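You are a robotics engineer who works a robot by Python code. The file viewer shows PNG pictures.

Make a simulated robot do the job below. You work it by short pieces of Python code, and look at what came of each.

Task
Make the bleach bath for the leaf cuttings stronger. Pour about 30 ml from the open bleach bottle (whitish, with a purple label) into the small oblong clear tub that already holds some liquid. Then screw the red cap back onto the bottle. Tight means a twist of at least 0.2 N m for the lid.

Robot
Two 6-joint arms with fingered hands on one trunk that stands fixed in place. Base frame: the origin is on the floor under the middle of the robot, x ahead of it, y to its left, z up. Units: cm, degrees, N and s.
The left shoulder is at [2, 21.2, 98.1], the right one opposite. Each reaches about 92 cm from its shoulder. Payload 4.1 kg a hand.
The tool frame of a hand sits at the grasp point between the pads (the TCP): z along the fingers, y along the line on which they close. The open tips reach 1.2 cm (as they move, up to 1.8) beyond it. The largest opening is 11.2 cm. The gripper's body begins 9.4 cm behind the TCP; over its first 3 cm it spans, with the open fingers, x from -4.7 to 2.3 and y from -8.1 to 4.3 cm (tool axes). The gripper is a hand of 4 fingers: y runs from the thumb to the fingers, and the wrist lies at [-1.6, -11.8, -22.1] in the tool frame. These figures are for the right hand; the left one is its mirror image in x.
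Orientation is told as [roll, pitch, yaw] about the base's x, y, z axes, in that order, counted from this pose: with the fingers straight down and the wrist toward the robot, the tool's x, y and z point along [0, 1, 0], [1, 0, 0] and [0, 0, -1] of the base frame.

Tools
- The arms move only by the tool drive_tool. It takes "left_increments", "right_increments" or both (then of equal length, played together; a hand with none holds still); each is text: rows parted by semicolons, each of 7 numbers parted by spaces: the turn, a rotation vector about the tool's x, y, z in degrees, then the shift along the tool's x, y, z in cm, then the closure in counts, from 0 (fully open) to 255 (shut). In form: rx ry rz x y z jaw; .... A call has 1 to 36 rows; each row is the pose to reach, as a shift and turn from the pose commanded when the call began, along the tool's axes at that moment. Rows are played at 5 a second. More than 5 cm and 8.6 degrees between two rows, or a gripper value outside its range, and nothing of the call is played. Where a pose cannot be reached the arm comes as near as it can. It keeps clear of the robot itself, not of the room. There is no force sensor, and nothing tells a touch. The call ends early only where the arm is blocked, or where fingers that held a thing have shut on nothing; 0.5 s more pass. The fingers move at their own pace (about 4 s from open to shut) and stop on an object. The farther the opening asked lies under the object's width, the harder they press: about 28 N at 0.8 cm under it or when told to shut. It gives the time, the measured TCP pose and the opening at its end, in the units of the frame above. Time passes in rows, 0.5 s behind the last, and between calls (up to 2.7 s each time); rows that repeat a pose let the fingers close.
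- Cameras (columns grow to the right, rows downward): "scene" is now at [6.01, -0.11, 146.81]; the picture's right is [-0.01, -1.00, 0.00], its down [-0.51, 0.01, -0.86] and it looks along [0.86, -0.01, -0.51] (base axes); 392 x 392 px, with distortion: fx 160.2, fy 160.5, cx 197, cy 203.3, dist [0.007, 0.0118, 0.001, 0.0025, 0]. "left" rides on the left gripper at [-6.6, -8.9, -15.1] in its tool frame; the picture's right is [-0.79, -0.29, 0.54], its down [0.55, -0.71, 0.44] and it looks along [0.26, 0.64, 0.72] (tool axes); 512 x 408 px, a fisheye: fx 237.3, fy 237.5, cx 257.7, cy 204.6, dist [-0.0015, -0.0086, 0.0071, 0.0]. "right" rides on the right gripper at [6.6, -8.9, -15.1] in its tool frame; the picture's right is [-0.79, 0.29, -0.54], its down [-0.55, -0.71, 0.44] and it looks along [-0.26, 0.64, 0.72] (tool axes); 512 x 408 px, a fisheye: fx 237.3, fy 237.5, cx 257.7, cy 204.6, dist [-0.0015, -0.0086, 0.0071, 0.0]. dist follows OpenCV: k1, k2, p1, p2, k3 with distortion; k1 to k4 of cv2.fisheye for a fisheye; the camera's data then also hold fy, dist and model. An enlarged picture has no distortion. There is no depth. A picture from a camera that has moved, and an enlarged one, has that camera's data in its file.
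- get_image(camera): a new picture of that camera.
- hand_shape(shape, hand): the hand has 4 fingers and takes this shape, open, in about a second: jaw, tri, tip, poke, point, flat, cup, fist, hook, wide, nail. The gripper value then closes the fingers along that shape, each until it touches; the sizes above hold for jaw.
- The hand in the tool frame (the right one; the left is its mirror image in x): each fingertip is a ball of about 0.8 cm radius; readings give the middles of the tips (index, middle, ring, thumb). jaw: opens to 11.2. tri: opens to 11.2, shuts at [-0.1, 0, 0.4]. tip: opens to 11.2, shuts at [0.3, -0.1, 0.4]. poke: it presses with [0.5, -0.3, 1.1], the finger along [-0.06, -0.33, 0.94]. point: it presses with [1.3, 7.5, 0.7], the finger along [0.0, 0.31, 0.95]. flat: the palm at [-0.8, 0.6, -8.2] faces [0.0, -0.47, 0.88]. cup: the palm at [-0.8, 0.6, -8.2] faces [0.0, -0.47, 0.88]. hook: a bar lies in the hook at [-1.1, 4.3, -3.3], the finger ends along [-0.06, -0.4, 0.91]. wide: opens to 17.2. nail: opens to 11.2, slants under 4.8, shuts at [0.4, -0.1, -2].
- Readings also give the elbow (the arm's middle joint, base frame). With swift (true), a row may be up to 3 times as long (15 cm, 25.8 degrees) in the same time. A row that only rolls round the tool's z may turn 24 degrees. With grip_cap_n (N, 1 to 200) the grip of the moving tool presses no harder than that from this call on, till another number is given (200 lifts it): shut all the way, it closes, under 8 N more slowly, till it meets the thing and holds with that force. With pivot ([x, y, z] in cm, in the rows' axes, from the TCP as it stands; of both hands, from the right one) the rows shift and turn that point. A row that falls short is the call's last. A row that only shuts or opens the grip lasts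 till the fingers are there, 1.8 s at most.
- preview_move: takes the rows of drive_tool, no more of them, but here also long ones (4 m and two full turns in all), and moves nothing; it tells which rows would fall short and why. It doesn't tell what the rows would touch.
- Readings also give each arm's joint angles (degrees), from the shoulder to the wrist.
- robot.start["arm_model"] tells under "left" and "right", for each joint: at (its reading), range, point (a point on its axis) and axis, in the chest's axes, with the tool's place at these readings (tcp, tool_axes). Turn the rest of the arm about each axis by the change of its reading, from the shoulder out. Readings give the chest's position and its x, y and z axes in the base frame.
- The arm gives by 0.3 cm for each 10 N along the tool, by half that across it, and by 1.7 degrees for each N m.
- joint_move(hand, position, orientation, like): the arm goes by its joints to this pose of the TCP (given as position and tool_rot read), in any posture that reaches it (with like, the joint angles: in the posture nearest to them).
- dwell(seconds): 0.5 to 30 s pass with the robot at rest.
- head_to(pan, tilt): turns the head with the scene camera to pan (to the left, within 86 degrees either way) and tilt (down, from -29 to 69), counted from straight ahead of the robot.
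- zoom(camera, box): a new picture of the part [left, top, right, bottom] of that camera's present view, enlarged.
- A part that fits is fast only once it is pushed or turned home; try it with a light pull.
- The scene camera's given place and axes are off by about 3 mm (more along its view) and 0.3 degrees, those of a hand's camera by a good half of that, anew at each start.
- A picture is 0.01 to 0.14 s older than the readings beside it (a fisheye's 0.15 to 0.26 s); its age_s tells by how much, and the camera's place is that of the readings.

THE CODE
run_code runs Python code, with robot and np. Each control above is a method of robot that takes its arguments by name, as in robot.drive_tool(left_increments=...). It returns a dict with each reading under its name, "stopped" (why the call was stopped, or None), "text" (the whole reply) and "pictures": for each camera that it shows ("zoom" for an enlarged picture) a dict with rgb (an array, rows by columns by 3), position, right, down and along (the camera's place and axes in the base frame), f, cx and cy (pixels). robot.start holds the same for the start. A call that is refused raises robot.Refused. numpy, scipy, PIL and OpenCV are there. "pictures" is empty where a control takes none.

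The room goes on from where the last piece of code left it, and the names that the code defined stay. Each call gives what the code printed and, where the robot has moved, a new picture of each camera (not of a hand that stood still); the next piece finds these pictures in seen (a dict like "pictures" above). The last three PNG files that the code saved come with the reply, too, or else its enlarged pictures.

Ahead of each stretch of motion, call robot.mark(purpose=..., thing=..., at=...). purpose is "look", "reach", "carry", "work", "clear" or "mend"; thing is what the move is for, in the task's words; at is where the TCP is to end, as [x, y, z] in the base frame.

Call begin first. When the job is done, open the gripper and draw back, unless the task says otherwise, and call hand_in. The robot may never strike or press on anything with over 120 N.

Request:
begin()

```text
The code runs in /workdir/runs/start0.
time_s: 0.0
left_position: [31.6, 5.27, 126.18]
left_tool_rot: [0.1, 0.1, -10.1]
left_grip_width: 11.19
left_shape: jaw
left_fingertips: [[-1.23, 6.33, 0.38], [1.11, 6.37, 0.48], [3.44, 6.42, 0.06], [-0.04, -6.46, 0.21]]
left_joint angles: [-65.8, 2.7, 0.0, 90.2, -38.0, 82.9, 52.3]
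left_elbow: [4.1, 29.01, 134.31]
right_position: [33.48, -20.57, 130.18]
right_tool_rot: [-0.1, 0.0, -10.3]
right_grip_width: 11.17
right_shape: jaw
right_fingertips: [[1.23, 6.35, 0.35], [-1.05, 6.37, 0.4], [-3.33, 6.47, -0.01], [0.03, -6.34, 0.21]]
right_joint angles: [-54.5, -3.5, 0.0, 82.6, -44.7, 95.6, 51.3]
right_elbow: [2.78, -32.77, 133.5]
chest position: [0.09, -0.04, 98.03]
chest axes: [[1.0, 0.0, 0.0], [0.0, 1.0, 0.0], [0.0, 0.0, 1.0]]
head pan, tilt: [-0.7, 30.8]
at 0 s; pictures: scene, right, left
```

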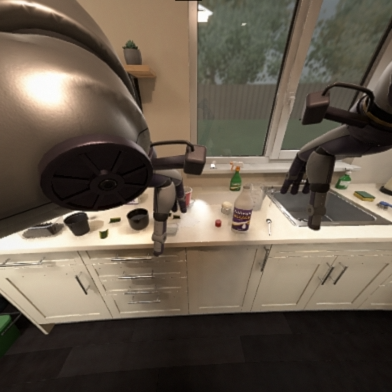

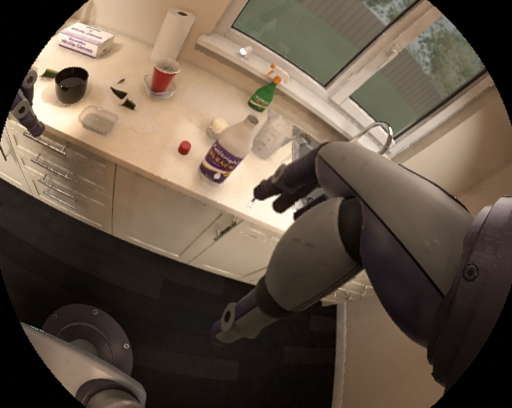

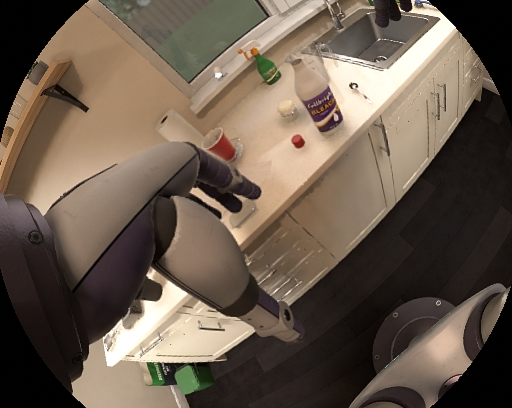

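```python
import json
print(robot.start.keys())
print(json.dumps(robot.start['arm_model']))
for k,v in robot.start['pictures'].items():
    print(k,{a:b for a,b in v.items() if a!='rgb'})
z1=robot.zoom(camera='scene',box=[200,165,280,245])
print({a:b for a,b in z1['pictures']['zoom'].items() if a!='rgb'}, z1['pictures']['zoom']['rgb'].shape)
z2=robot.zoom(camera='right',box=[165,95,285,205])
z3=robot.zoom(camera='right',box=[55,70,155,160])
```

```text
dict_keys(['stopped', 'text', 'time_s', 'left_position', 'left_tool_rot', 'left_grip_width', 'left_shape', 'left_fingertips', 'left_joint angles', 'left_elbow', 'right_position', 'right_tool_rot', 'right_grip_width', 'right_shape', 'right_fingertips', 'right_joint angles', 'right_elbow', 'chest position', 'chest axes', 'head pan, tilt', 'pictures', 'arm_model'])
{"left": {"at": [-65.81, 2.65, 0.0, 90.15, -37.96, 82.89, 52.31], "range": [[-129.0, 129.0], [-84.0, 118.0], [0.0, 0.0], [2.0, 147.0], [-164.0, 164.0], [-115.0, 115.0], [-172.0, 172.0]], "point": [[2.0, 15.66, -15.14], [2.0, 21.19, 0.0], [2.21, 24.57, 10.64], [4.19, 29.3, 36.44], [7.94, 22.55, 42.3], [20.33, 8.94, 50.37], [24.48, 8.18, 44.78]], "axis": [[0.0, 0.3429, 0.9394], [0.9122, 0.3849, -0.1405], [0.0, 0.0, 0.0], [0.9122, 0.3849, -0.1405], [-0.4093, 0.8726, -0.2664], [0.7315, 0.4884, 0.4758], [-0.5918, 0.1082, 0.7988]], "slides": [false, false, false, false, false, false, false], "tcp": [31.66, 5.19, 28.23], "tool_axes": [[0.1793, 0.9838, -0.0005], [0.9838, -0.1793, -0.0002], [-0.0003, -0.0004, -1.0]]}, "right": {"at": [-54.48, -3.52, 0.0, 82.64, -44.69, 95.56, 51.34], "range": [[-129.0, 129.0], [-84.0, 118.0], [0.0, 0.0], [2.0, 147.0], [-164.0, 164.0], [-115.0, 115.0], [-172.0, 172.0]], "point": [[2.0, -15.66, -15.14], [2.0, -21.19, 0.0], [1.6, -25.54, 10.28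], [2.78, -32.98, 35.48], [7.51, -28.57, 42.7], [21.54, -20.01, 54.26], [25.68, -20.77, 48.67]], "axis": [[0.0, 0.3429, -0.9394], [-0.8139, 0.5458, 0.1992], [0.0, 0.0, 0.0], [-0.8139, 0.5458, 0.1992], [0.5705, 0.6861, 0.4514], [-0.5015, 0.7263, -0.47], [0.5921, -0.108, -0.7986]], "slides": [false, false, false, false, false, false, false], "tcp": [33.46, -20.51, 32.12], "tool_axes": [[0.1793, 0.9838, -0.0001], [0.9838, -0.1793, 0.0], [0.0, -0.0001, -1.0]]}}
scene {'position': array([ 6.0100e+00, -1.1000e-01,  1.4681e+02]), 'right': array([-0.0128, -0.9999,  0.    ]), 'down': array([-0.5114,  0.0065, -0.8593]), 'along': array([ 0.8593, -0.011 , -0.5114]), 'f': 160.2, 'cx': 197.0, 'cy': 203.3, 'fy': 160.5, 'dist': array([0.007 , 0.0118, 0.001 , 0.0025, 0.    ]), 'model': 'radial', 'age_s': 0.034}
right {'position': array([ 25.89, -12.4 , 145.33]), 'right': array([ 0.1403, -0.831 ,  0.5384]), 'down': array([-0.7988, -0.4163, -0.4343]), 'along': array([ 0.585 , -0.369 , -0.7222]), 'f': 237.3, 'cx': 257.7, 'cy': 204.6, 'fy': 237.5, 'dist': array([-0.0015, -0.0086,  0.0071,  0.    ]), 'model': 'fisheye', 'age_s': 0.243}
left {'position': array([ 21.68,   0.24, 141.24]), 'right': array([-0.4224, -0.7286, -0.5391]), 'down': array([-0.6012,  0.6703, -0.435 ]), 'along': array([ 0.6783,  0.1404, -0.7213]), 'f': 237.3, 'cx': 257.7, 'cy': 204.6, 'fy': 237.5, 'dist': array([-0.0015, -0.0086,  0.0071,  0.    ]), 'model': 'fisheye', 'age_s': 0.23}
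{'position': array([ 6.0100e+00, -1.1000e-01,  1.4681e+02]), 'right': array([-0.0128, -0.9999,  0.    ]), 'down': array([-0.5114,  0.0065, -0.8593]), 'along': array([ 0.8593, -0.011 , -0.5114]), 'f': 786.7, 'cx': -13.9, 'cy': 187.6, 'age_s': 0.034} (392, 392, 3)
at 0 s; pictures: 002_zoom.png, 003_zoom.png, 004_zoom.png
```

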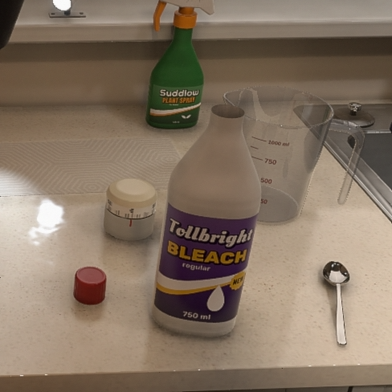

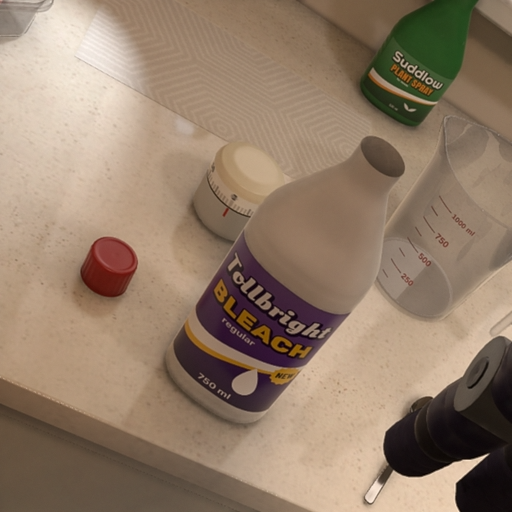

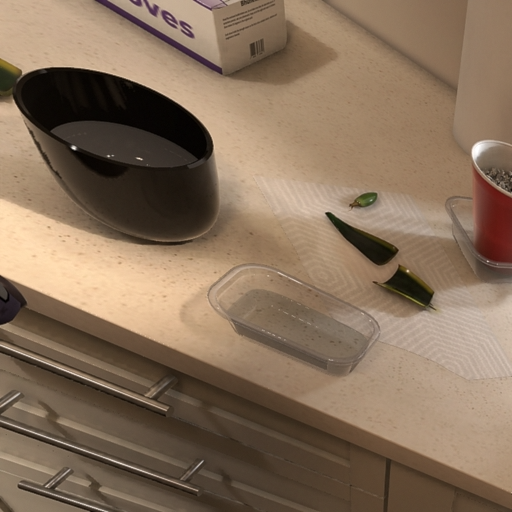

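```python
import cv2
from PIL import Image
from scipy.spatial.transform import Rotation as Rot
def ray(p,u,v):
    fx=p['f']; fy=p.get('fy',fx)
    if 'dist' in p and p.get('model')=='fisheye':
        K=np.array([[fx,0,p['cx']],[0,fy,p['cy']],[0,0,1.]])
        xd=(u-p['cx'])/fx; yd=(v-p['cy'])/fy
        td=np.hypot(xd,yd); t=td; k=p['dist']
        for _ in range(20):
            t=td/(1+k[0]*t**2+k[1]*t**4+k[2]*t**6+k[3]*t**8)
        d=np.array([xd/td*np.sin(t),yd/td*np.sin(t),np.cos(t)]) if td>1e-9 else np.array([0,0,1.])
    elif 'dist' in p:
        K=np.array([[fx,0,p['cx']],[0,fy,p['cy']],[0,0,1.]])
        x,y=cv2.undistortPoints(np.array([[[u,v]]],float),K,np.array(p['dist']))[0,0]
        d=np.array([x,y,1.])
    else:
        d=np.array([(u-p['cx'])/fx,(v-p['cy'])/fy,1.])
    w=d[0]*np.array(p['right'])+d[1]*np.array(p['down'])+d[2]*np.array(p['along'])
    return np.array(p['position'],float), w/np.linalg.norm(w)
def proj(p,X):
    X=np.atleast_2d(X)-np.array(p['position'])
    c=np.stack([X@p['right'],X@p['down'],X@p['along']],1)
    fx=p['f']; fy=p.get('fy',fx)
    if 'dist' in p and p.get('model')=='fisheye':
        r=np.hypot(c[:,0],c[:,1]); t=np.arctan2(r,c[:,2]); k=p['dist']
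        td=t*(1+k[0]*t**2+k[1]*t**4+k[2]*t**6+k[3]*t**8)
        x=c[:,0]/r*td; y=c[:,1]/r*td
    elif 'dist' in p:
        x=c[:,0]/c[:,2]; y=c[:,1]/c[:,2]; k1,k2,p1,p2,k3=p['dist']; r2=x*x+y*y
        f=1+k1*r2+k2*r2**2+k3*r2**3
        x,y=x*f+2*p1*x*y+p2*(r2+2*x*x), y*f+p1*(r2+2*y*y)+2*p2*x*y
    else:
        x=c[:,0]/c[:,2]; y=c[:,1]/c[:,2]
    return np.stack([x*fx+p['cx'],y*fy+p['cy']],1)
def tri(*obs):
    A=np.zeros((3,3)); b=np.zeros(3); rs=[]
    for p,u,v in obs:
        o,d=ray(p,u,v); M=np.eye(3)-np.outer(d,d); A+=M; b+=M@o; rs.append((o,M))
    X=np.linalg.solve(A,b)
    return X,[round(float(np.linalg.norm(M@(X-o))),2) for o,M in rs]
def onz(p,u,v,z):
    o,d=ray(p,u,v); return o+d*(z-o[2])/d[2]
def zm(cam,box):
    return robot.zoom(camera=cam,box=[int(b) for b in box])['pictures']['zoom']
def save(p,name,scale=1):
    a=p['rgb'] if isinstance(p,dict) else p
    im=Image.fromarray(a)
    if scale!=1: im=im.resize((int(im.width*scale),int(im.height*scale)),Image.BICUBIC)
    im.save(name)
np.set_printoptions(precision=2,suppress=True)
S0=robot.start['pictures']
Z1=z1['pictures']['zoom'];Z2=z2['pictures']['zoom'];Z3=z3['pictures']['zoom']
Z4=zm('left',[265,45,375,155])
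print({a:b for a,b in Z4.items() if a!='rgb'})
print({a:b for a,b in Z2.items() if a!='rgb'})
print('mouth',tri((Z1,228,111),(Z2,383,156)))
print('cap top',tri((Z1,89.5,275),(Z2,115,255)))
Z5=zm('left',[205,175,285,255])
Z6=zm('scene',[135,190,200,255])
```

```text
{'position': array([ 21.68,   0.24, 141.24]), 'right': array([-0.42, -0.73, -0.54]), 'down': array([-0.6 ,  0.67, -0.43]), 'along': array([ 0.68,  0.14, -0.72]), 'f': 752.3, 'cx': -2.9, 'cy': 671.5, 'age_s': 0.23}
{'position': array([ 25.89, -12.4 , 145.33]), 'right': array([ 0.14, -0.83,  0.54]), 'down': array([-0.8 , -0.42, -0.43]), 'along': array([ 0.58, -0.37, -0.72]), 'f': 895.6, 'cx': 400.1, 'cy': 491.7, 'age_s': 0.243}
mouth (array([ 69.57, -22.33, 116.93]), [0.21, 0.21])
cap top (array([ 74.13, -12.1 ,  95.25]), [0.08, 0.08])
at 0 s; pictures: 005_zoom.png, 006_zoom.png, 007_zoom.png
```

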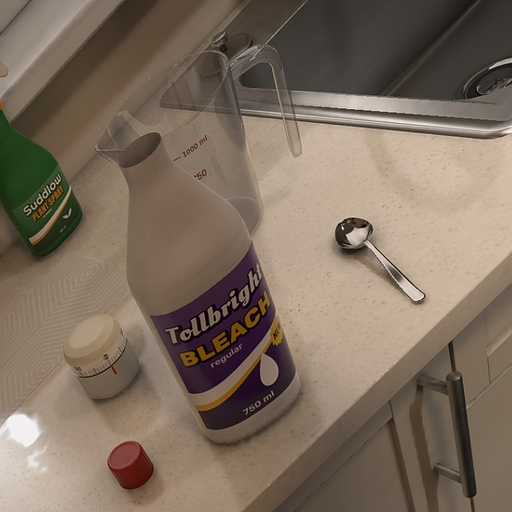

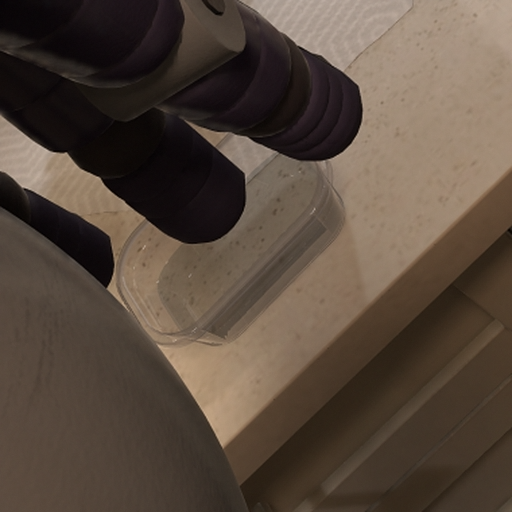

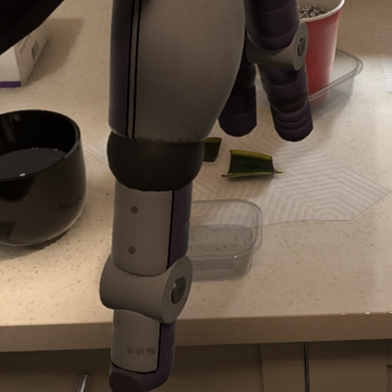

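```python
print('mouth',tri((Z1,228,111),(Z2,383,156),(Z4,140,149)))
print('cap top',tri((Z1,89.5,275),(Z2,115,255),(Z4,125,455)))
print('spoon end',tri((Z1,342,344),(Z2,368,502),(Z4,421,301)))
def zat(cam,X,half,base=None):
    p=base or robot.get_image(camera=cam)['pictures'][cam]
    u,v=proj(p,np.array(X,float))[0]
    H,W=p['rgb'].shape[:2]
    u=min(max(u,half),W-half); v=min(max(v,half),H-half)
    return zm(cam,[round(u-half),round(v-half),round(u-half)+2*half,round(v-half)+2*half])
A1=zat('scene',[69.5,-22.3,105],28); A2=zat('right',[69.5,-22.3,105],42);A3=zat('left',[69.5,-22.3,105],44)
save(A1,'a1.png',2.5);save(A2,'a2.png',2);save(A3,'a3.png',2)
```

```text
mouth (array([ 71.64, -22.81, 115.71]), [0.43, 0.18, 0.28])
cap top (array([ 74.96, -12.05,  94.42]), [0.29, 0.04, 0.29])
spoon end (array([ 68.01, -37.84,  90.34]), [0.42, 0.1, 0.33])
at 0 s; pictures: a1.png, a2.png, a3.png
```

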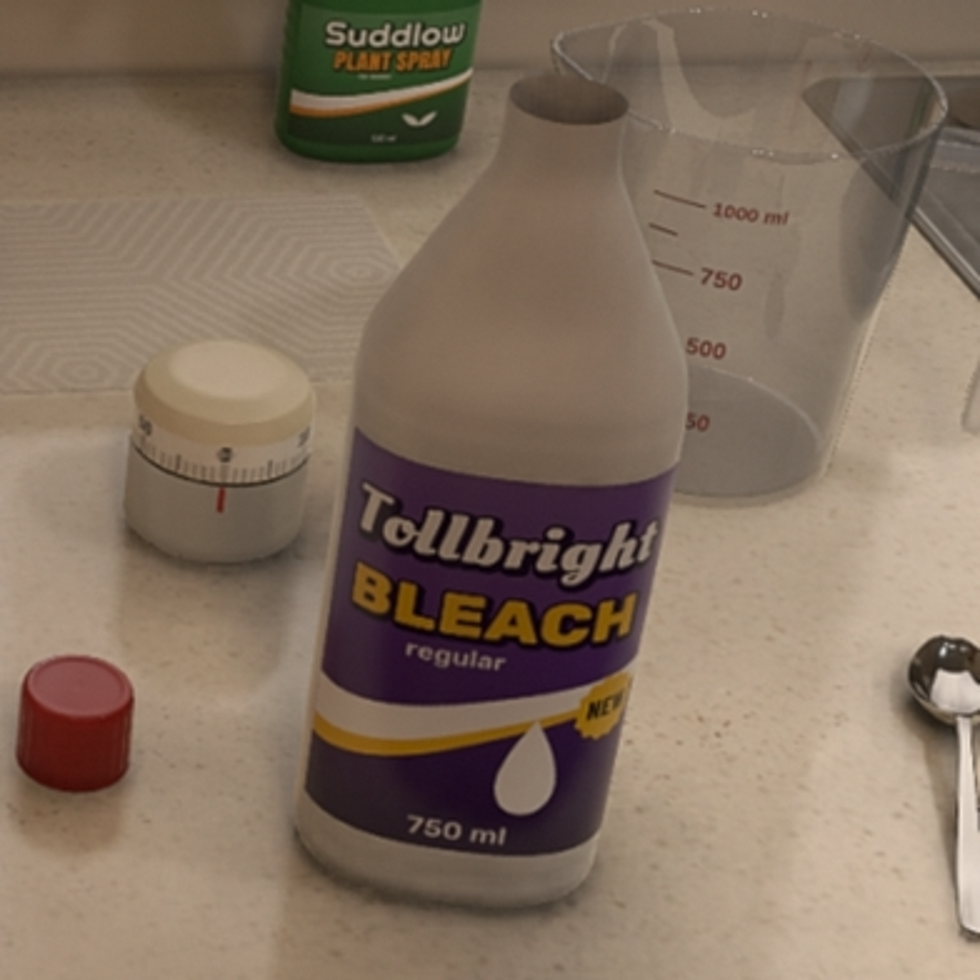

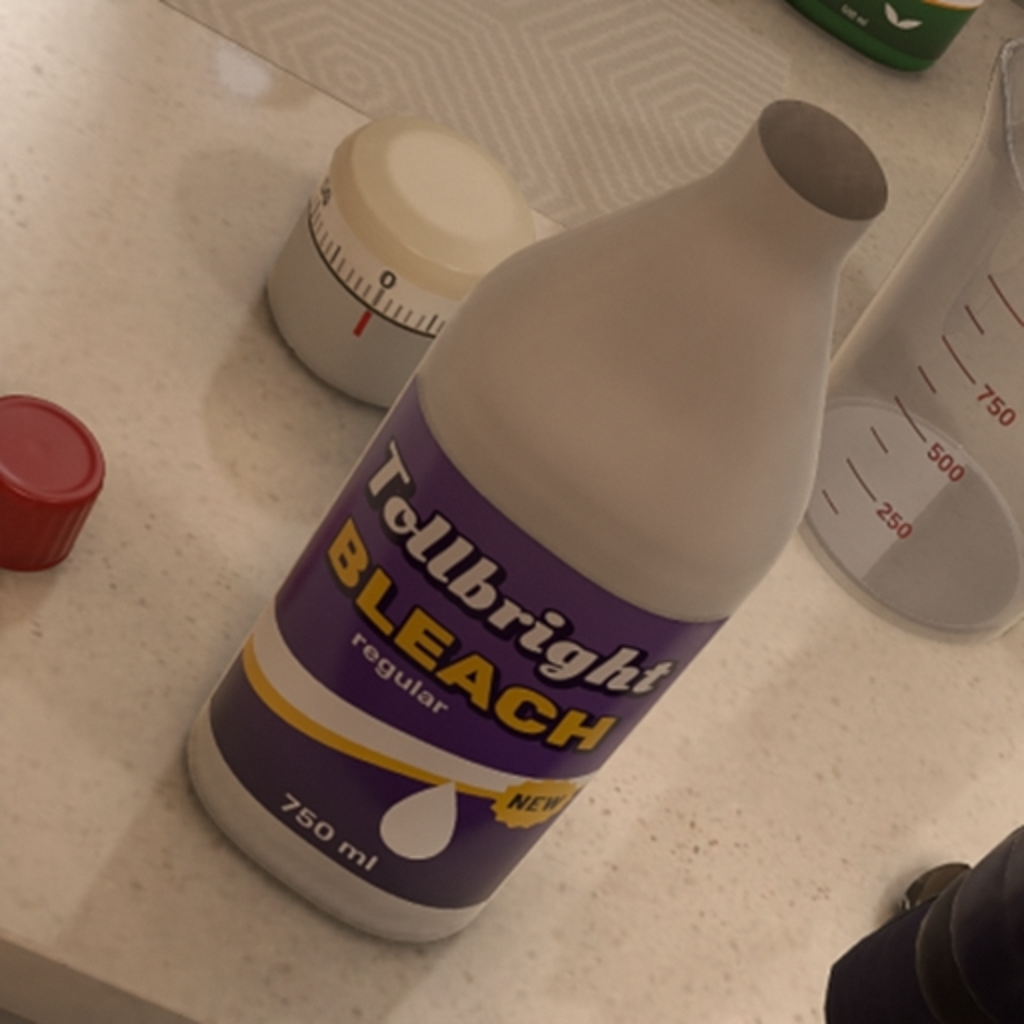

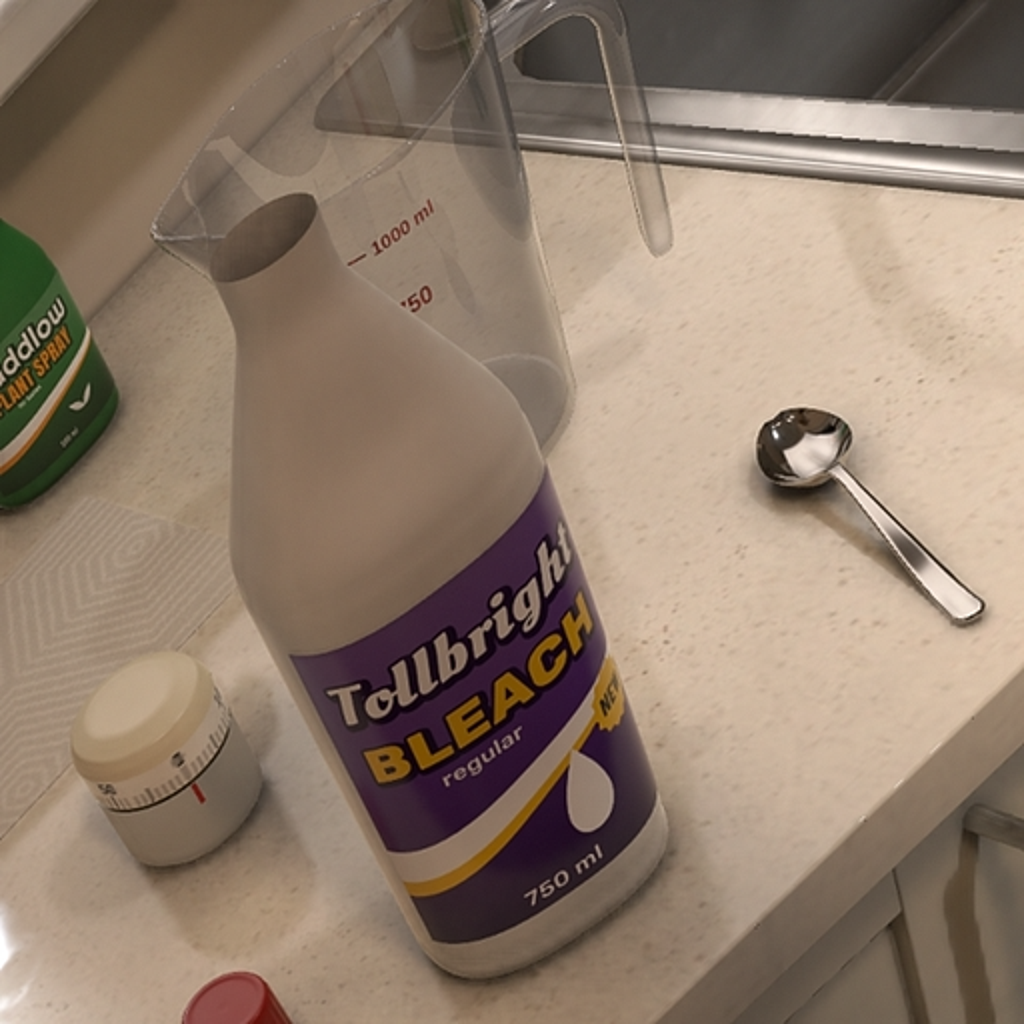

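```python
def sc(u,v,s): return ((u+0.5)/s-0.5,(v+0.5)/s-0.5)
def t3(a,b,c): return tri((A1,*sc(*a,2.5)),(A2,*sc(*b,2)),(A3,*sc(*c,2)))
print('drop tip',t3((537,723),(453,783),(575,748)))
print('timer red',t3((220,511),(358,333),(203,801)))
print('mouth',t3((569,101),(823,160),(264,237)))
print('7',t3((407,816),(289,795),(524,897)))
print('l bottom',t3((502,846),(371,872),(603,858)))
print('B bottom left',t3((351,603),(326,568),(380,786)))
print('H bottom right',t3((632,641),(600,752),(594,625)))
print('T',t3((362,484),(395,440),(328,692)))
lab1=[(356,428),(400,451),(450,468),(500,480),(550,486),(600,486),(650,480),(678,466)]
lab2=[(417,380),(425,420),(470,485),(520,530),(580,573),(640,607),(690,621),(726,618)]
lab3=[(291,655),(330,652),(380,630),(430,598),(480,558),(520,517),(545,475)]
for z in (104,104.5,105,105.5):
    print(z)
    for p,l,s in ((A1,lab1,2.5),(A2,lab2,2),(A3,lab3,2)):
        print(np.array([onz(p,*sc(u,v,s),z)[:2] for u,v in l]).T)
for n,(u,v) in dict(a=(0,378),b=(300,512)).items(): print('edge',onz(Z2,u,v,91.3))
for n,(u,v) in dict(a=(208,297),b=(245,265),c=(378,322),d=(345,364)).items(): print('tub',onz(Z3,u,v,94.5))
B1=zm('scene',[170,150,300,280]); save(B1,'a1.png',2.5)
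a=A2['rgb'].astype(float); a=np.clip((a-90)*3,0,255).astype(np.uint8); save(a,'a2.png',2)
```

```text
drop tip (array([ 67.99, -23.72,  98.37]), [0.35, 0.11, 0.24])
timer red (array([ 85.62, -18.21,  93.74]), [0.47, 0.07, 0.4])
mouth (array([ 71.76, -22.84, 115.62]), [0.44, 0.18, 0.28])
7 (array([ 68.78, -20.8 ,  94.35]), [0.35, 0.05, 0.31])
l bottom (array([ 68.41, -23.54,  93.53]), [0.37, 0.07, 0.3])
B bottom left (array([ 69.76, -18.61, 101.13]), [0.34, 0.16, 0.36])
H bottom right (array([ 69.76, -26.58,  99.9 ]), [0.4, 0.15, 0.25])
T (array([ 70.44, -18.6 , 104.72]), [0.36, 0.1, 0.28])
104
[[ 74.62  73.36  72.45  71.82  71.49  71.47  71.76  72.48]
 [-19.77 -20.76 -21.96 -23.21 -24.53 -25.92 -27.41 -28.42]]
[[ 73.39  72.34  71.21  70.74  70.48  70.49  70.91  71.62]
 [-18.59 -19.08 -20.52 -21.92 -23.55 -25.14 -26.4  -27.24]]
[[ 73.95  72.64  71.68  71.09  70.8   70.89  71.51]
 [-19.16 -19.78 -21.05 -22.57 -24.28 -25.89 -27.38]]
104.5
[[ 73.82  72.58  71.68  71.05  70.73  70.71  70.99  71.7 ]
 [-19.54 -20.51 -21.71 -22.94 -24.24 -25.62 -27.09 -28.09]]
[[ 72.81  71.78  70.66  70.19  69.94  69.95  70.37  71.07]
 [-18.52 -19.   -20.42 -21.81 -23.41 -24.98 -26.23 -27.06]]
[[ 73.24  71.96  71.01  70.43  70.14  70.23  70.85]
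 [-18.9  -19.51 -20.77 -22.26 -23.95 -25.54 -27.01]]
105
[[ 73.01  71.79  70.9   70.28  69.96  69.94  70.23  70.92]
 [-19.31 -20.27 -21.45 -22.67 -23.96 -25.32 -26.77 -27.76]]
[[ 72.24  71.22  70.11  69.65  69.4   69.41  69.82  70.52]
 [-18.44 -18.91 -20.32 -21.69 -23.28 -24.83 -26.06 -26.88]]
[[ 72.54  71.27  70.33  69.77  69.48  69.57  70.18]
 [-18.64 -19.24 -20.48 -21.96 -23.62 -25.19 -26.64]]
105.5
[[ 72.21  71.    70.13  69.51  69.2   69.18  69.46  70.15]
 [-19.08 -20.03 -21.2  -22.4  -23.67 -25.02 -26.45 -27.43]]
[[ 71.66  70.66  69.57  69.11  68.86  68.87  69.28  69.96]
 [-18.37 -18.83 -20.23 -21.58 -23.14 -24.68 -25.89 -26.7 ]]
[[ 71.84  70.59  69.66  69.1   68.82  68.9   69.51]
 [-18.38 -18.97 -20.19 -21.65 -23.29 -24.84 -26.27]]
edge [63.02 -9.12 91.3 ]
edge [ 63.48 -31.88  91.3 ]
tub [65.98 20.02 94.5 ]
tub [71.21 20.4  94.5 ]
tub [72.7  10.05 94.5 ]
tub [66.07  9.5  94.5 ]
at 0 s; pictures: a1.png, a2.png
```

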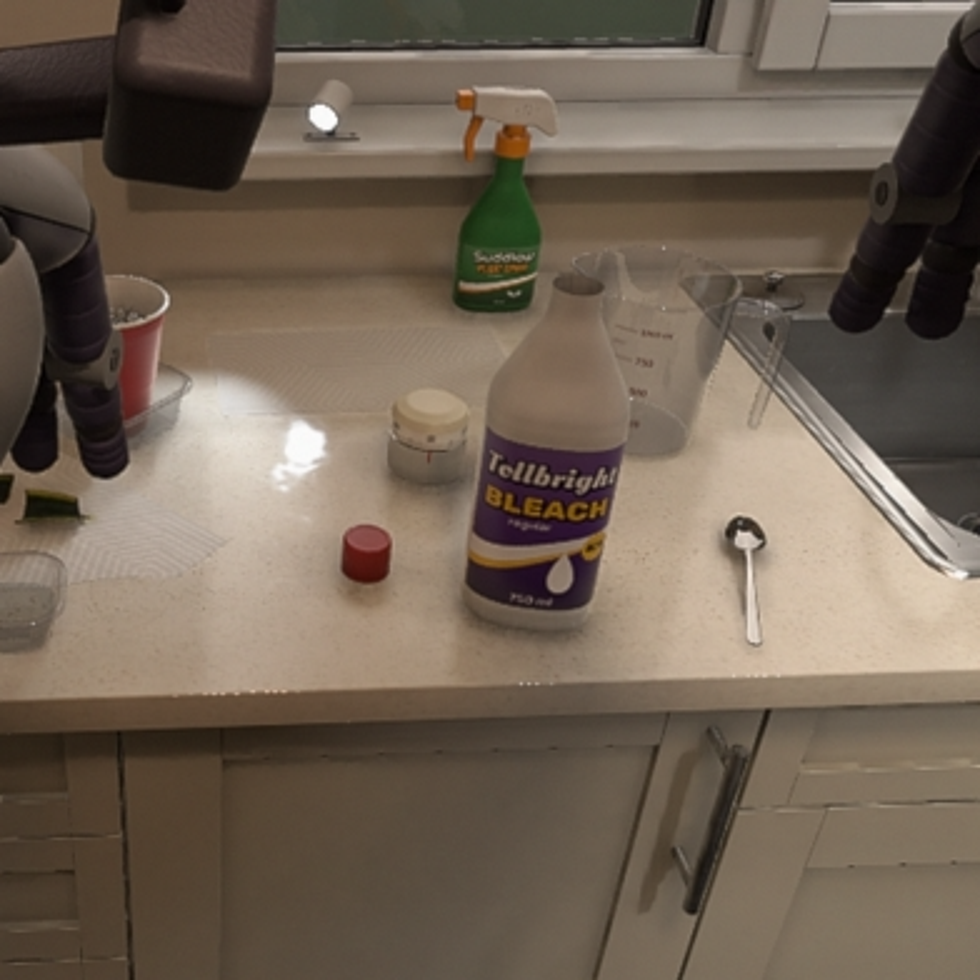

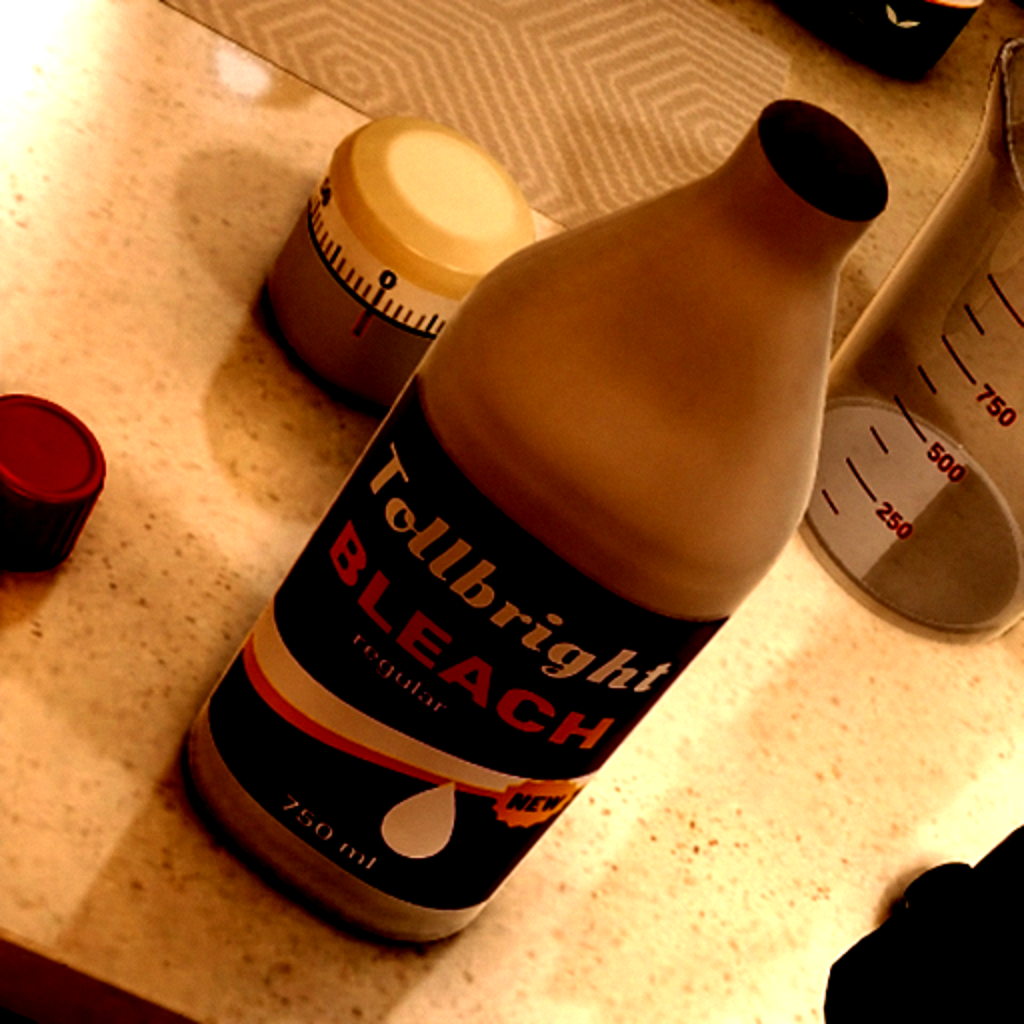

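```python
import time
CORR={c:np.zeros(6) for c in ('scene','left','right')}
def Rm(p): return np.stack([p['right'],p['down'],p['along']],1)
def fix(p,corr=None):
    c=(corr or CORR)[p['cam']]; q=dict(p); R=Rm(p)
    R2=R@Rot.from_rotvec(np.radians(c[:3])).as_matrix()
    q['right'],q['down'],q['along']=R2.T; q['position']=np.array(p['position'])+R@c[3:]
    return q
def zm(cam,box):
    p=robot.zoom(camera=cam,box=[int(b) for b in box])['pictures']['zoom']; p['cam']=cam; return p
def gi(cam):
    p=robot.get_image(camera=cam)['pictures'][cam]; p['cam']=cam; return p
for p,c in ((Z1,'scene'),(Z2,'right'),(Z3,'right'),(Z4,'left'),(Z5,'left'),(Z6,'scene'),(A1,'scene'),(A2,'right'),(A3,'left'),(B1,'scene')): p['cam']=c
t=time.time()
T0={}
for cam,half in (('scene',32),('right',42),('left',42)):
    b=gi(cam); T0[cam]=[zat(cam,[x,y,91],half,b) for x in (72,92) for y in (-42,-24,-8,8,24)]
print(time.time()-t)
def ortho(ps,z,x0=60,x1=110,y0=-55,y1=40,res=0.08,corr=None):
    xs=np.arange(x1,x0,-res); ys=np.arange(y1,y0,-res)
    X,Y=np.meshgrid(xs,ys,indexing='ij'); P=np.stack([X.ravel(),Y.ravel(),np.full(X.size,z)],1)
    out=np.zeros(X.shape+(3,),np.uint8); best=np.zeros(X.shape)
    for p in ps:
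        q=fix(p,corr); uv=proj(q,P).reshape(X.shape+(2,)).astype(np.float32); H,W=p['rgb'].shape[:2]
        m=np.minimum(np.minimum(uv[...,0],W-1-uv[...,0]),np.minimum(uv[...,1],H-1-uv[...,1]))
        m[((P-q['position'])@q['along']).reshape(X.shape)<=0]=-1
        im=cv2.remap(p['rgb'],uv[...,0],uv[...,1],cv2.INTER_CUBIC); k=m>best; out[k]=im[k]; best[k]=m[k]
    return out,best>0,(lambda u,v:np.array([x1-v*res,y1-u*res,z]))
O={c:ortho(T0[c],91) for c in T0}
for i,c in enumerate(O): save(O[c][0],f'a{i+1}.png')
```

```text
65.46567988395691
at 0 s; pictures: a1.png, a2.png, a3.png
```

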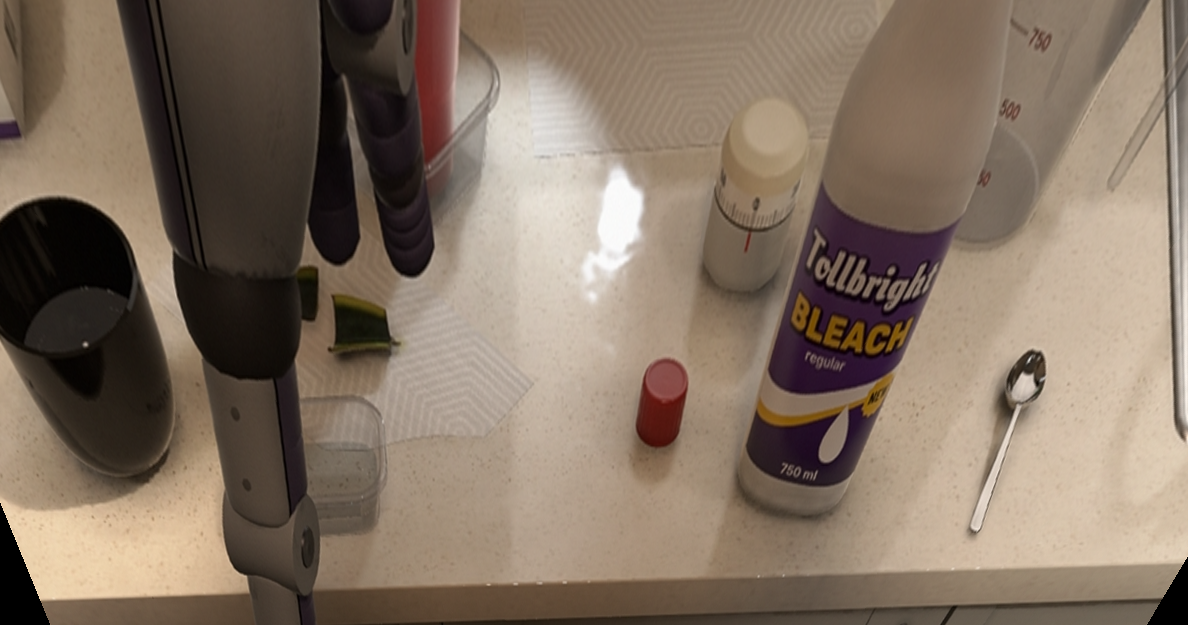

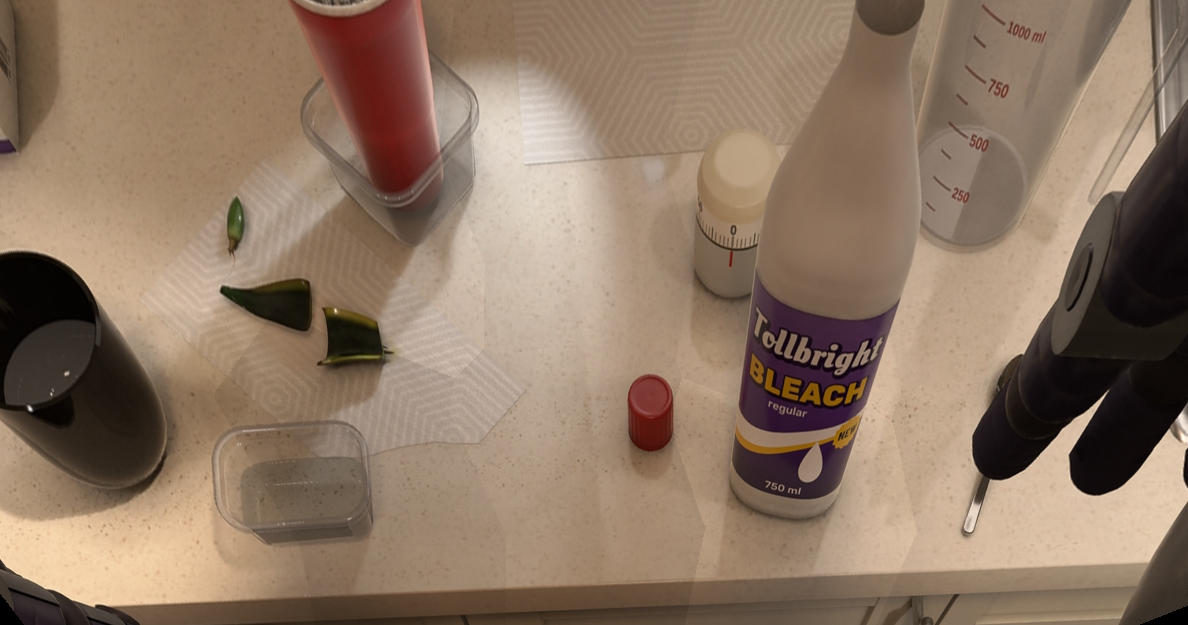

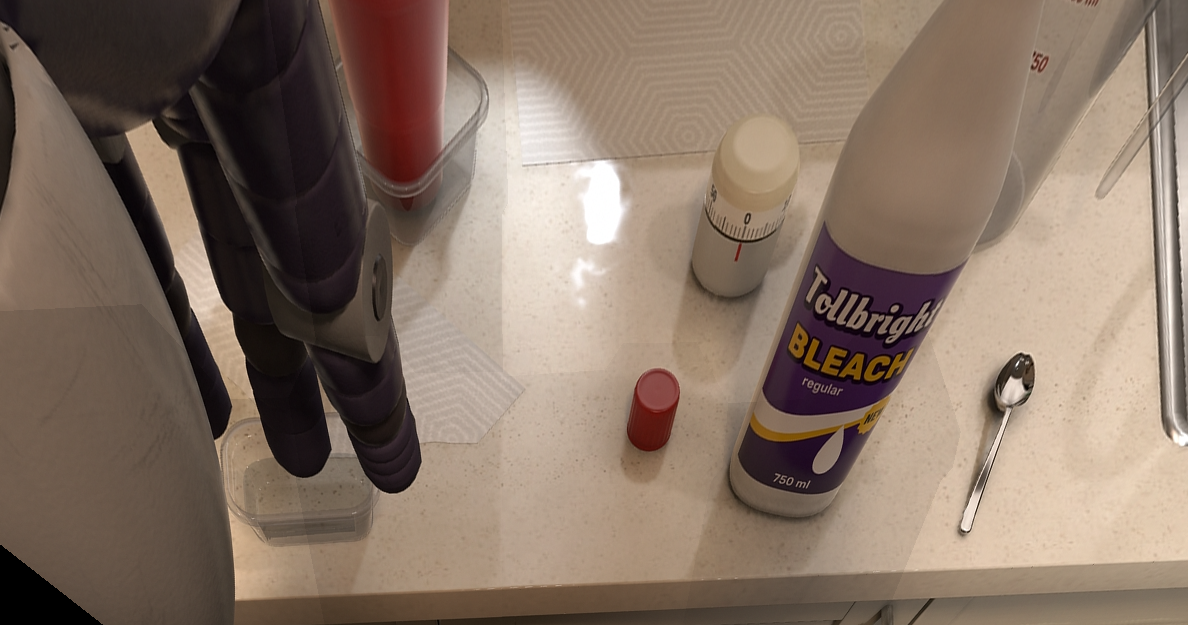

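```python
from scipy.optimize import least_squares
def hp(a):
    g=cv2.cvtColor(a,cv2.COLOR_RGB2GRAY).astype(np.float32)
    return cv2.GaussianBlur(g,(0,0),1.0)-cv2.GaussianBlur(g,(0,0),4)
def planematch(Oa,Ob,pa,pb,w=22,s=16,step=24,thr=0.5,maxc=14):
    A,B=hp(Oa[0]),hp(Ob[0]); M=[]
    for v in range(w+s,A.shape[0]-w-s,step):
        for u in range(w+s,A.shape[1]-w-s,step):
            t=A[v-w:v+w+1,u-w:u+w+1]
            if not Oa[1][v-w:v+w+1,u-w:u+w+1].all() or np.abs(t).max()>maxc or Oa[0][v-w:v+w+1,u-w:u+w+1].mean()<110: continue
            r=cv2.matchTemplate(np.clip(B[v-w-s:v+w+s+1,u-w-s:u+w+s+1],-maxc,maxc),t,cv2.TM_CCOEFF_NORMED)
            _,m,_,(i,j)=cv2.minMaxLoc(r)
            if m<thr or not(0<i<2*s and 0<j<2*s): continue
            di=0.5*(r[j,i-1]-r[j,i+1])/(r[j,i-1]-2*r[j,i]+r[j,i+1]); dj=0.5*(r[j-1,i]-r[j+1,i])/(r[j-1,i]-2*r[j,i]+r[j+1,i])
            Xa=Oa[2](u,v); Xb=Ob[2](u+i+di-s,v+j+dj-s)
            M.append((Rm(fix(pa)).T@(Xa-fix(pa)['position']),Rm(fix(pb)).T@(Xb-fix(pb)['position'])))
    return (pa,pb,np.array(M))
PM=[planematch(O[a],O[b],T0[a][0],T0[b][0]) for a,b in (('scene','right'),('scene','left'),('left','right'))]
print([len(m[2]) for m in PM])
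def bundle(PM,verbose=True):
    def res(x,rep=False):
        corr=dict(scene=x[0:6],left=x[6:12],right=x[12:18]); z=x[18]; r=[]
        for pa,pb,M in PM:
            if len(M)==0: continue
            X=[]
            for p,d in ((pa,M[:,0]),(pb,M[:,1])):
                q=fix(p,corr); w=d@Rm(q).T; X.append(q['position']+w*((z-q['position'][2])/w[:,2])[:,None])
            e=(X[0]-X[1])[:,:2].ravel()
            if rep: print(pa['cam'],pb['cam'],len(M),np.median(np.abs(e)).round(3))
            r.append(e/0.08*min(1,np.sqrt(40/len(M))))
        r=np.concatenate(r); r=np.sign(r)*np.sqrt(2*np.log1p(r*r/2))
        sg=np.array([.3]*3+[.3,.3,.5]+([.18]*3+[.18,.18,.3])*2)
        return np.concatenate([r,x[:18]/sg])
    s=least_squares(res,np.r_[np.zeros(18),91.]); res(s.x,True)
    sd=np.sqrt(np.diag(np.linalg.inv(s.jac.T@s.jac)))
    print(s.x,'\n',sd); return dict(scene=s.x[0:6],left=s.x[6:12],right=s.x[12:18]),s.x[18]
CORR,ZC=bundle(PM)
def t3(a,b,c): return tri((fix(A1),*sc(*a,2.5)),(fix(A2),*sc(*b,2)),(fix(A3),*sc(*c,2)))
print('drop tip',t3((537,723),(453,783),(575,748)))
print('mouth',t3((569,101),(823,160),(264,237)))
print('cap top',tri((fix(Z1),89.5,275),(fix(Z2),115,255),(fix(Z4),125,455)))
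```

```text
[269, 288, 206]
scene right 269 0.018
scene left 288 0.015
left right 206 0.014
[-0.19 -0.36 -0.25  0.1  -0.16  0.48  0.1   0.1   0.08  0.01 -0.08 -0.21
  0.01 -0.12  0.1  -0.15  0.06 -0.02 92.59] 
 [0.1  0.12 0.1  0.15 0.16 0.28 0.11 0.11 0.11 0.13 0.14 0.2  0.12 0.12
 0.12 0.16 0.13 0.21 0.86]
drop tip (array([ 66.66, -23.06,  99.61]), [0.05, 0.02, 0.05])
mouth (array([ 70.31, -22.21, 116.38]), [0.03, 0.04, 0.02])
cap top (array([ 73.98, -11.79,  95.26]), [0.11, 0.04, 0.1])
at 0 s; pictures: none, as the robot has not moved
```

```python
def sell(a,b,n,N=400):
    t=np.linspace(0,2*np.pi,N,endpoint=False); c,s=np.cos(t),np.sin(t)
    r=(np.abs(c/a)**n+np.abs(s/b)**n)**(-1/n); return np.stack([r*c,r*s],1)
def ring(cx,cy,z,a,b,n,yaw,N=400):
    P=sell(a,b,n,N); c,s=np.cos(np.radians(yaw)),np.sin(np.radians(yaw))
    return np.stack([cx+c*P[:,0]-s*P[:,1],cy+s*P[:,0]+c*P[:,1],np.full(N,z)],1)
def cdist(curve,pts):
    A=curve;B=np.roll(curve,-1,0);D=B-A; out=[]
    for p in pts:
        t=np.clip(((p-A)*D).sum(1)/((D*D).sum(1)+1e-12),0,1); E=p-(A+t[:,None]*D); d=np.hypot(*E.T); i=d.argmin()
        out.append(d[i]*np.sign(D[i,0]*E[i,1]-D[i,1]*E[i,0]))
    return np.array(out)
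def S(l,s): return (np.array(l,float)+0.5)/s-0.5
lb1=[(303,790),(325,812),(380,835),(450,850),(520,857),(570,850),(598,832)]
lb2=[(211,705),(215,745),(245,795),(300,850),(360,890),(420,909),(475,907)]
lb3=[(432,940),(470,943),(520,924),(570,896),(620,858),(652,815)]
base1=[(305,858),(350,882),(420,899),(490,906),(550,902),(585,882)]
base2=[(190,770),(210,812),(260,868),(320,912),(380,937),(430,939)]
base3=[(445,969),(490,978),(540,958),(600,922),(650,875),(667,840)]
m1=[(510,95),(530,79),(565,77),(605,86),(629,107),(610,122),(575,124),(530,113)]
m2=[(758,125),(775,102),(810,102),(860,136),(888,190),(870,218),(830,215),(780,175)]
m3=[(209,265),(225,236),(260,207),(300,193),(318,207),(300,243),(260,271),(225,282)]
def fitb():
    def res(x):
        cx,cy,yaw,a,b,n,z1,z2,zm_,rm=x; r=[]
        for p,s,l1,l2,l3 in ((A1,2.5,lab1,lb1,m1),(A2,2,lab2,lb2,m2),(A3,2,lab3,lb3,m3)):
            q=fix(p)
            r+=[cdist(proj(q,ring(cx,cy,z1,a,b,n,yaw)),S(l1,s)),cdist(proj(q,ring(cx,cy,z2,a,b,n,yaw)),S(l2,s)),cdist(proj(q,ring(cx,cy,zm_,rm,rm,2,0)),S(l3,s))]
        return np.concatenate(r)
    s=least_squares(res,[70.3,-22.2,-15,3.2,4.4,2.3,106,94,116.4,1.5]); print(s.x,np.std(s.fun)); return s.x
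BF=fitb()
AM=robot.start['arm_model']; CH=np.array(robot.start['chest position'])
R0=np.array([[0,1,0],[1,0,0],[0,0,-1.]]).T
def rpy2R(r): return Rot.from_euler('xyz',r,degrees=True).as_matrix()@R0
def R2rpy(R): return Rot.from_matrix(R@R0.T).as_euler('xyz',degrees=True)
def rv(ax,deg): 
    ax=np.array(ax,float); ax=ax/np.linalg.norm(ax); a=np.radians(deg)
    K=np.array([[0,-ax[2],ax[1]],[ax[2],0,-ax[0]],[-ax[1],ax[0],0]]); return np.eye(3)+np.sin(a)*K+(1-np.cos(a))*K@K
def fk(h,q,full=False):
    m=AM[h]; R=np.eye(3); t=np.zeros(3); pts=[]
    for i in range(7):
        p=np.array(m['point'][i]); pts.append(R@p+t+CH)
        if i==2: continue
        Ri=rv(m['axis'][i],q[i]-m['at'][i]); t=R@(p-Ri@p)+t; R=R@Ri
    P=R@np.array(m['tcp'])+t+CH; Rt=R@np.array(m['tool_axes']).T
    return (P,Rt,np.array(pts)) if full else (P,Rt)
IDX=[0,1,3,4,5,6]
def ik(h,P,R,q0):
    rg=np.array(AM[h]['range'])[IDX]
    def res(x):
        q=np.zeros(7); q[IDX]=x; p,r=fk(h,q)
        return np.r_[p-P,Rot.from_matrix(r@R.T).as_rotvec()*30]
    s=least_squares(res,np.clip(np.array(q0,float)[IDX],rg[:,0]+.1,rg[:,1]-.1),bounds=(rg[:,0],rg[:,1]),xtol=1e-5,ftol=1e-6)
    q=np.zeros(7); q[IDX]=s.x; return q,np.linalg.norm(s.fun)
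print(rpy2R(robot.start['left_tool_rot']),fk('left',robot.start['left_joint angles'],True))
C1=zm('right',[72,94,124,146]); save(C1,'a1.png',2)
```

```text
[ 70.5  -22.26 -12.73   3.8    4.48   2.39 107.27  94.85 116.31   1.47] 0.8212701993182846
[[ 0.18  0.98 -0.  ]
 [ 0.98 -0.18  0.  ]
 [ 0.   -0.   -1.  ]] (array([ 31.77,   5.14, 126.21]), array([[ 0.18,  0.98, -0.  ],
       [ 0.98, -0.18,  0.  ],
       [ 0.  , -0.  , -1.  ]]), array([[  2.09,  15.62,  82.89],
       [  2.09,  21.15,  98.03],
       [  2.3 ,  24.52, 108.67],
       [  4.29,  29.23, 134.48],
       [  8.05,  22.47, 140.32],
       [ 20.44,   8.85, 148.36],
       [ 24.59,   8.1 , 142.77]]))
at 0 s; pictures: a1.png
```

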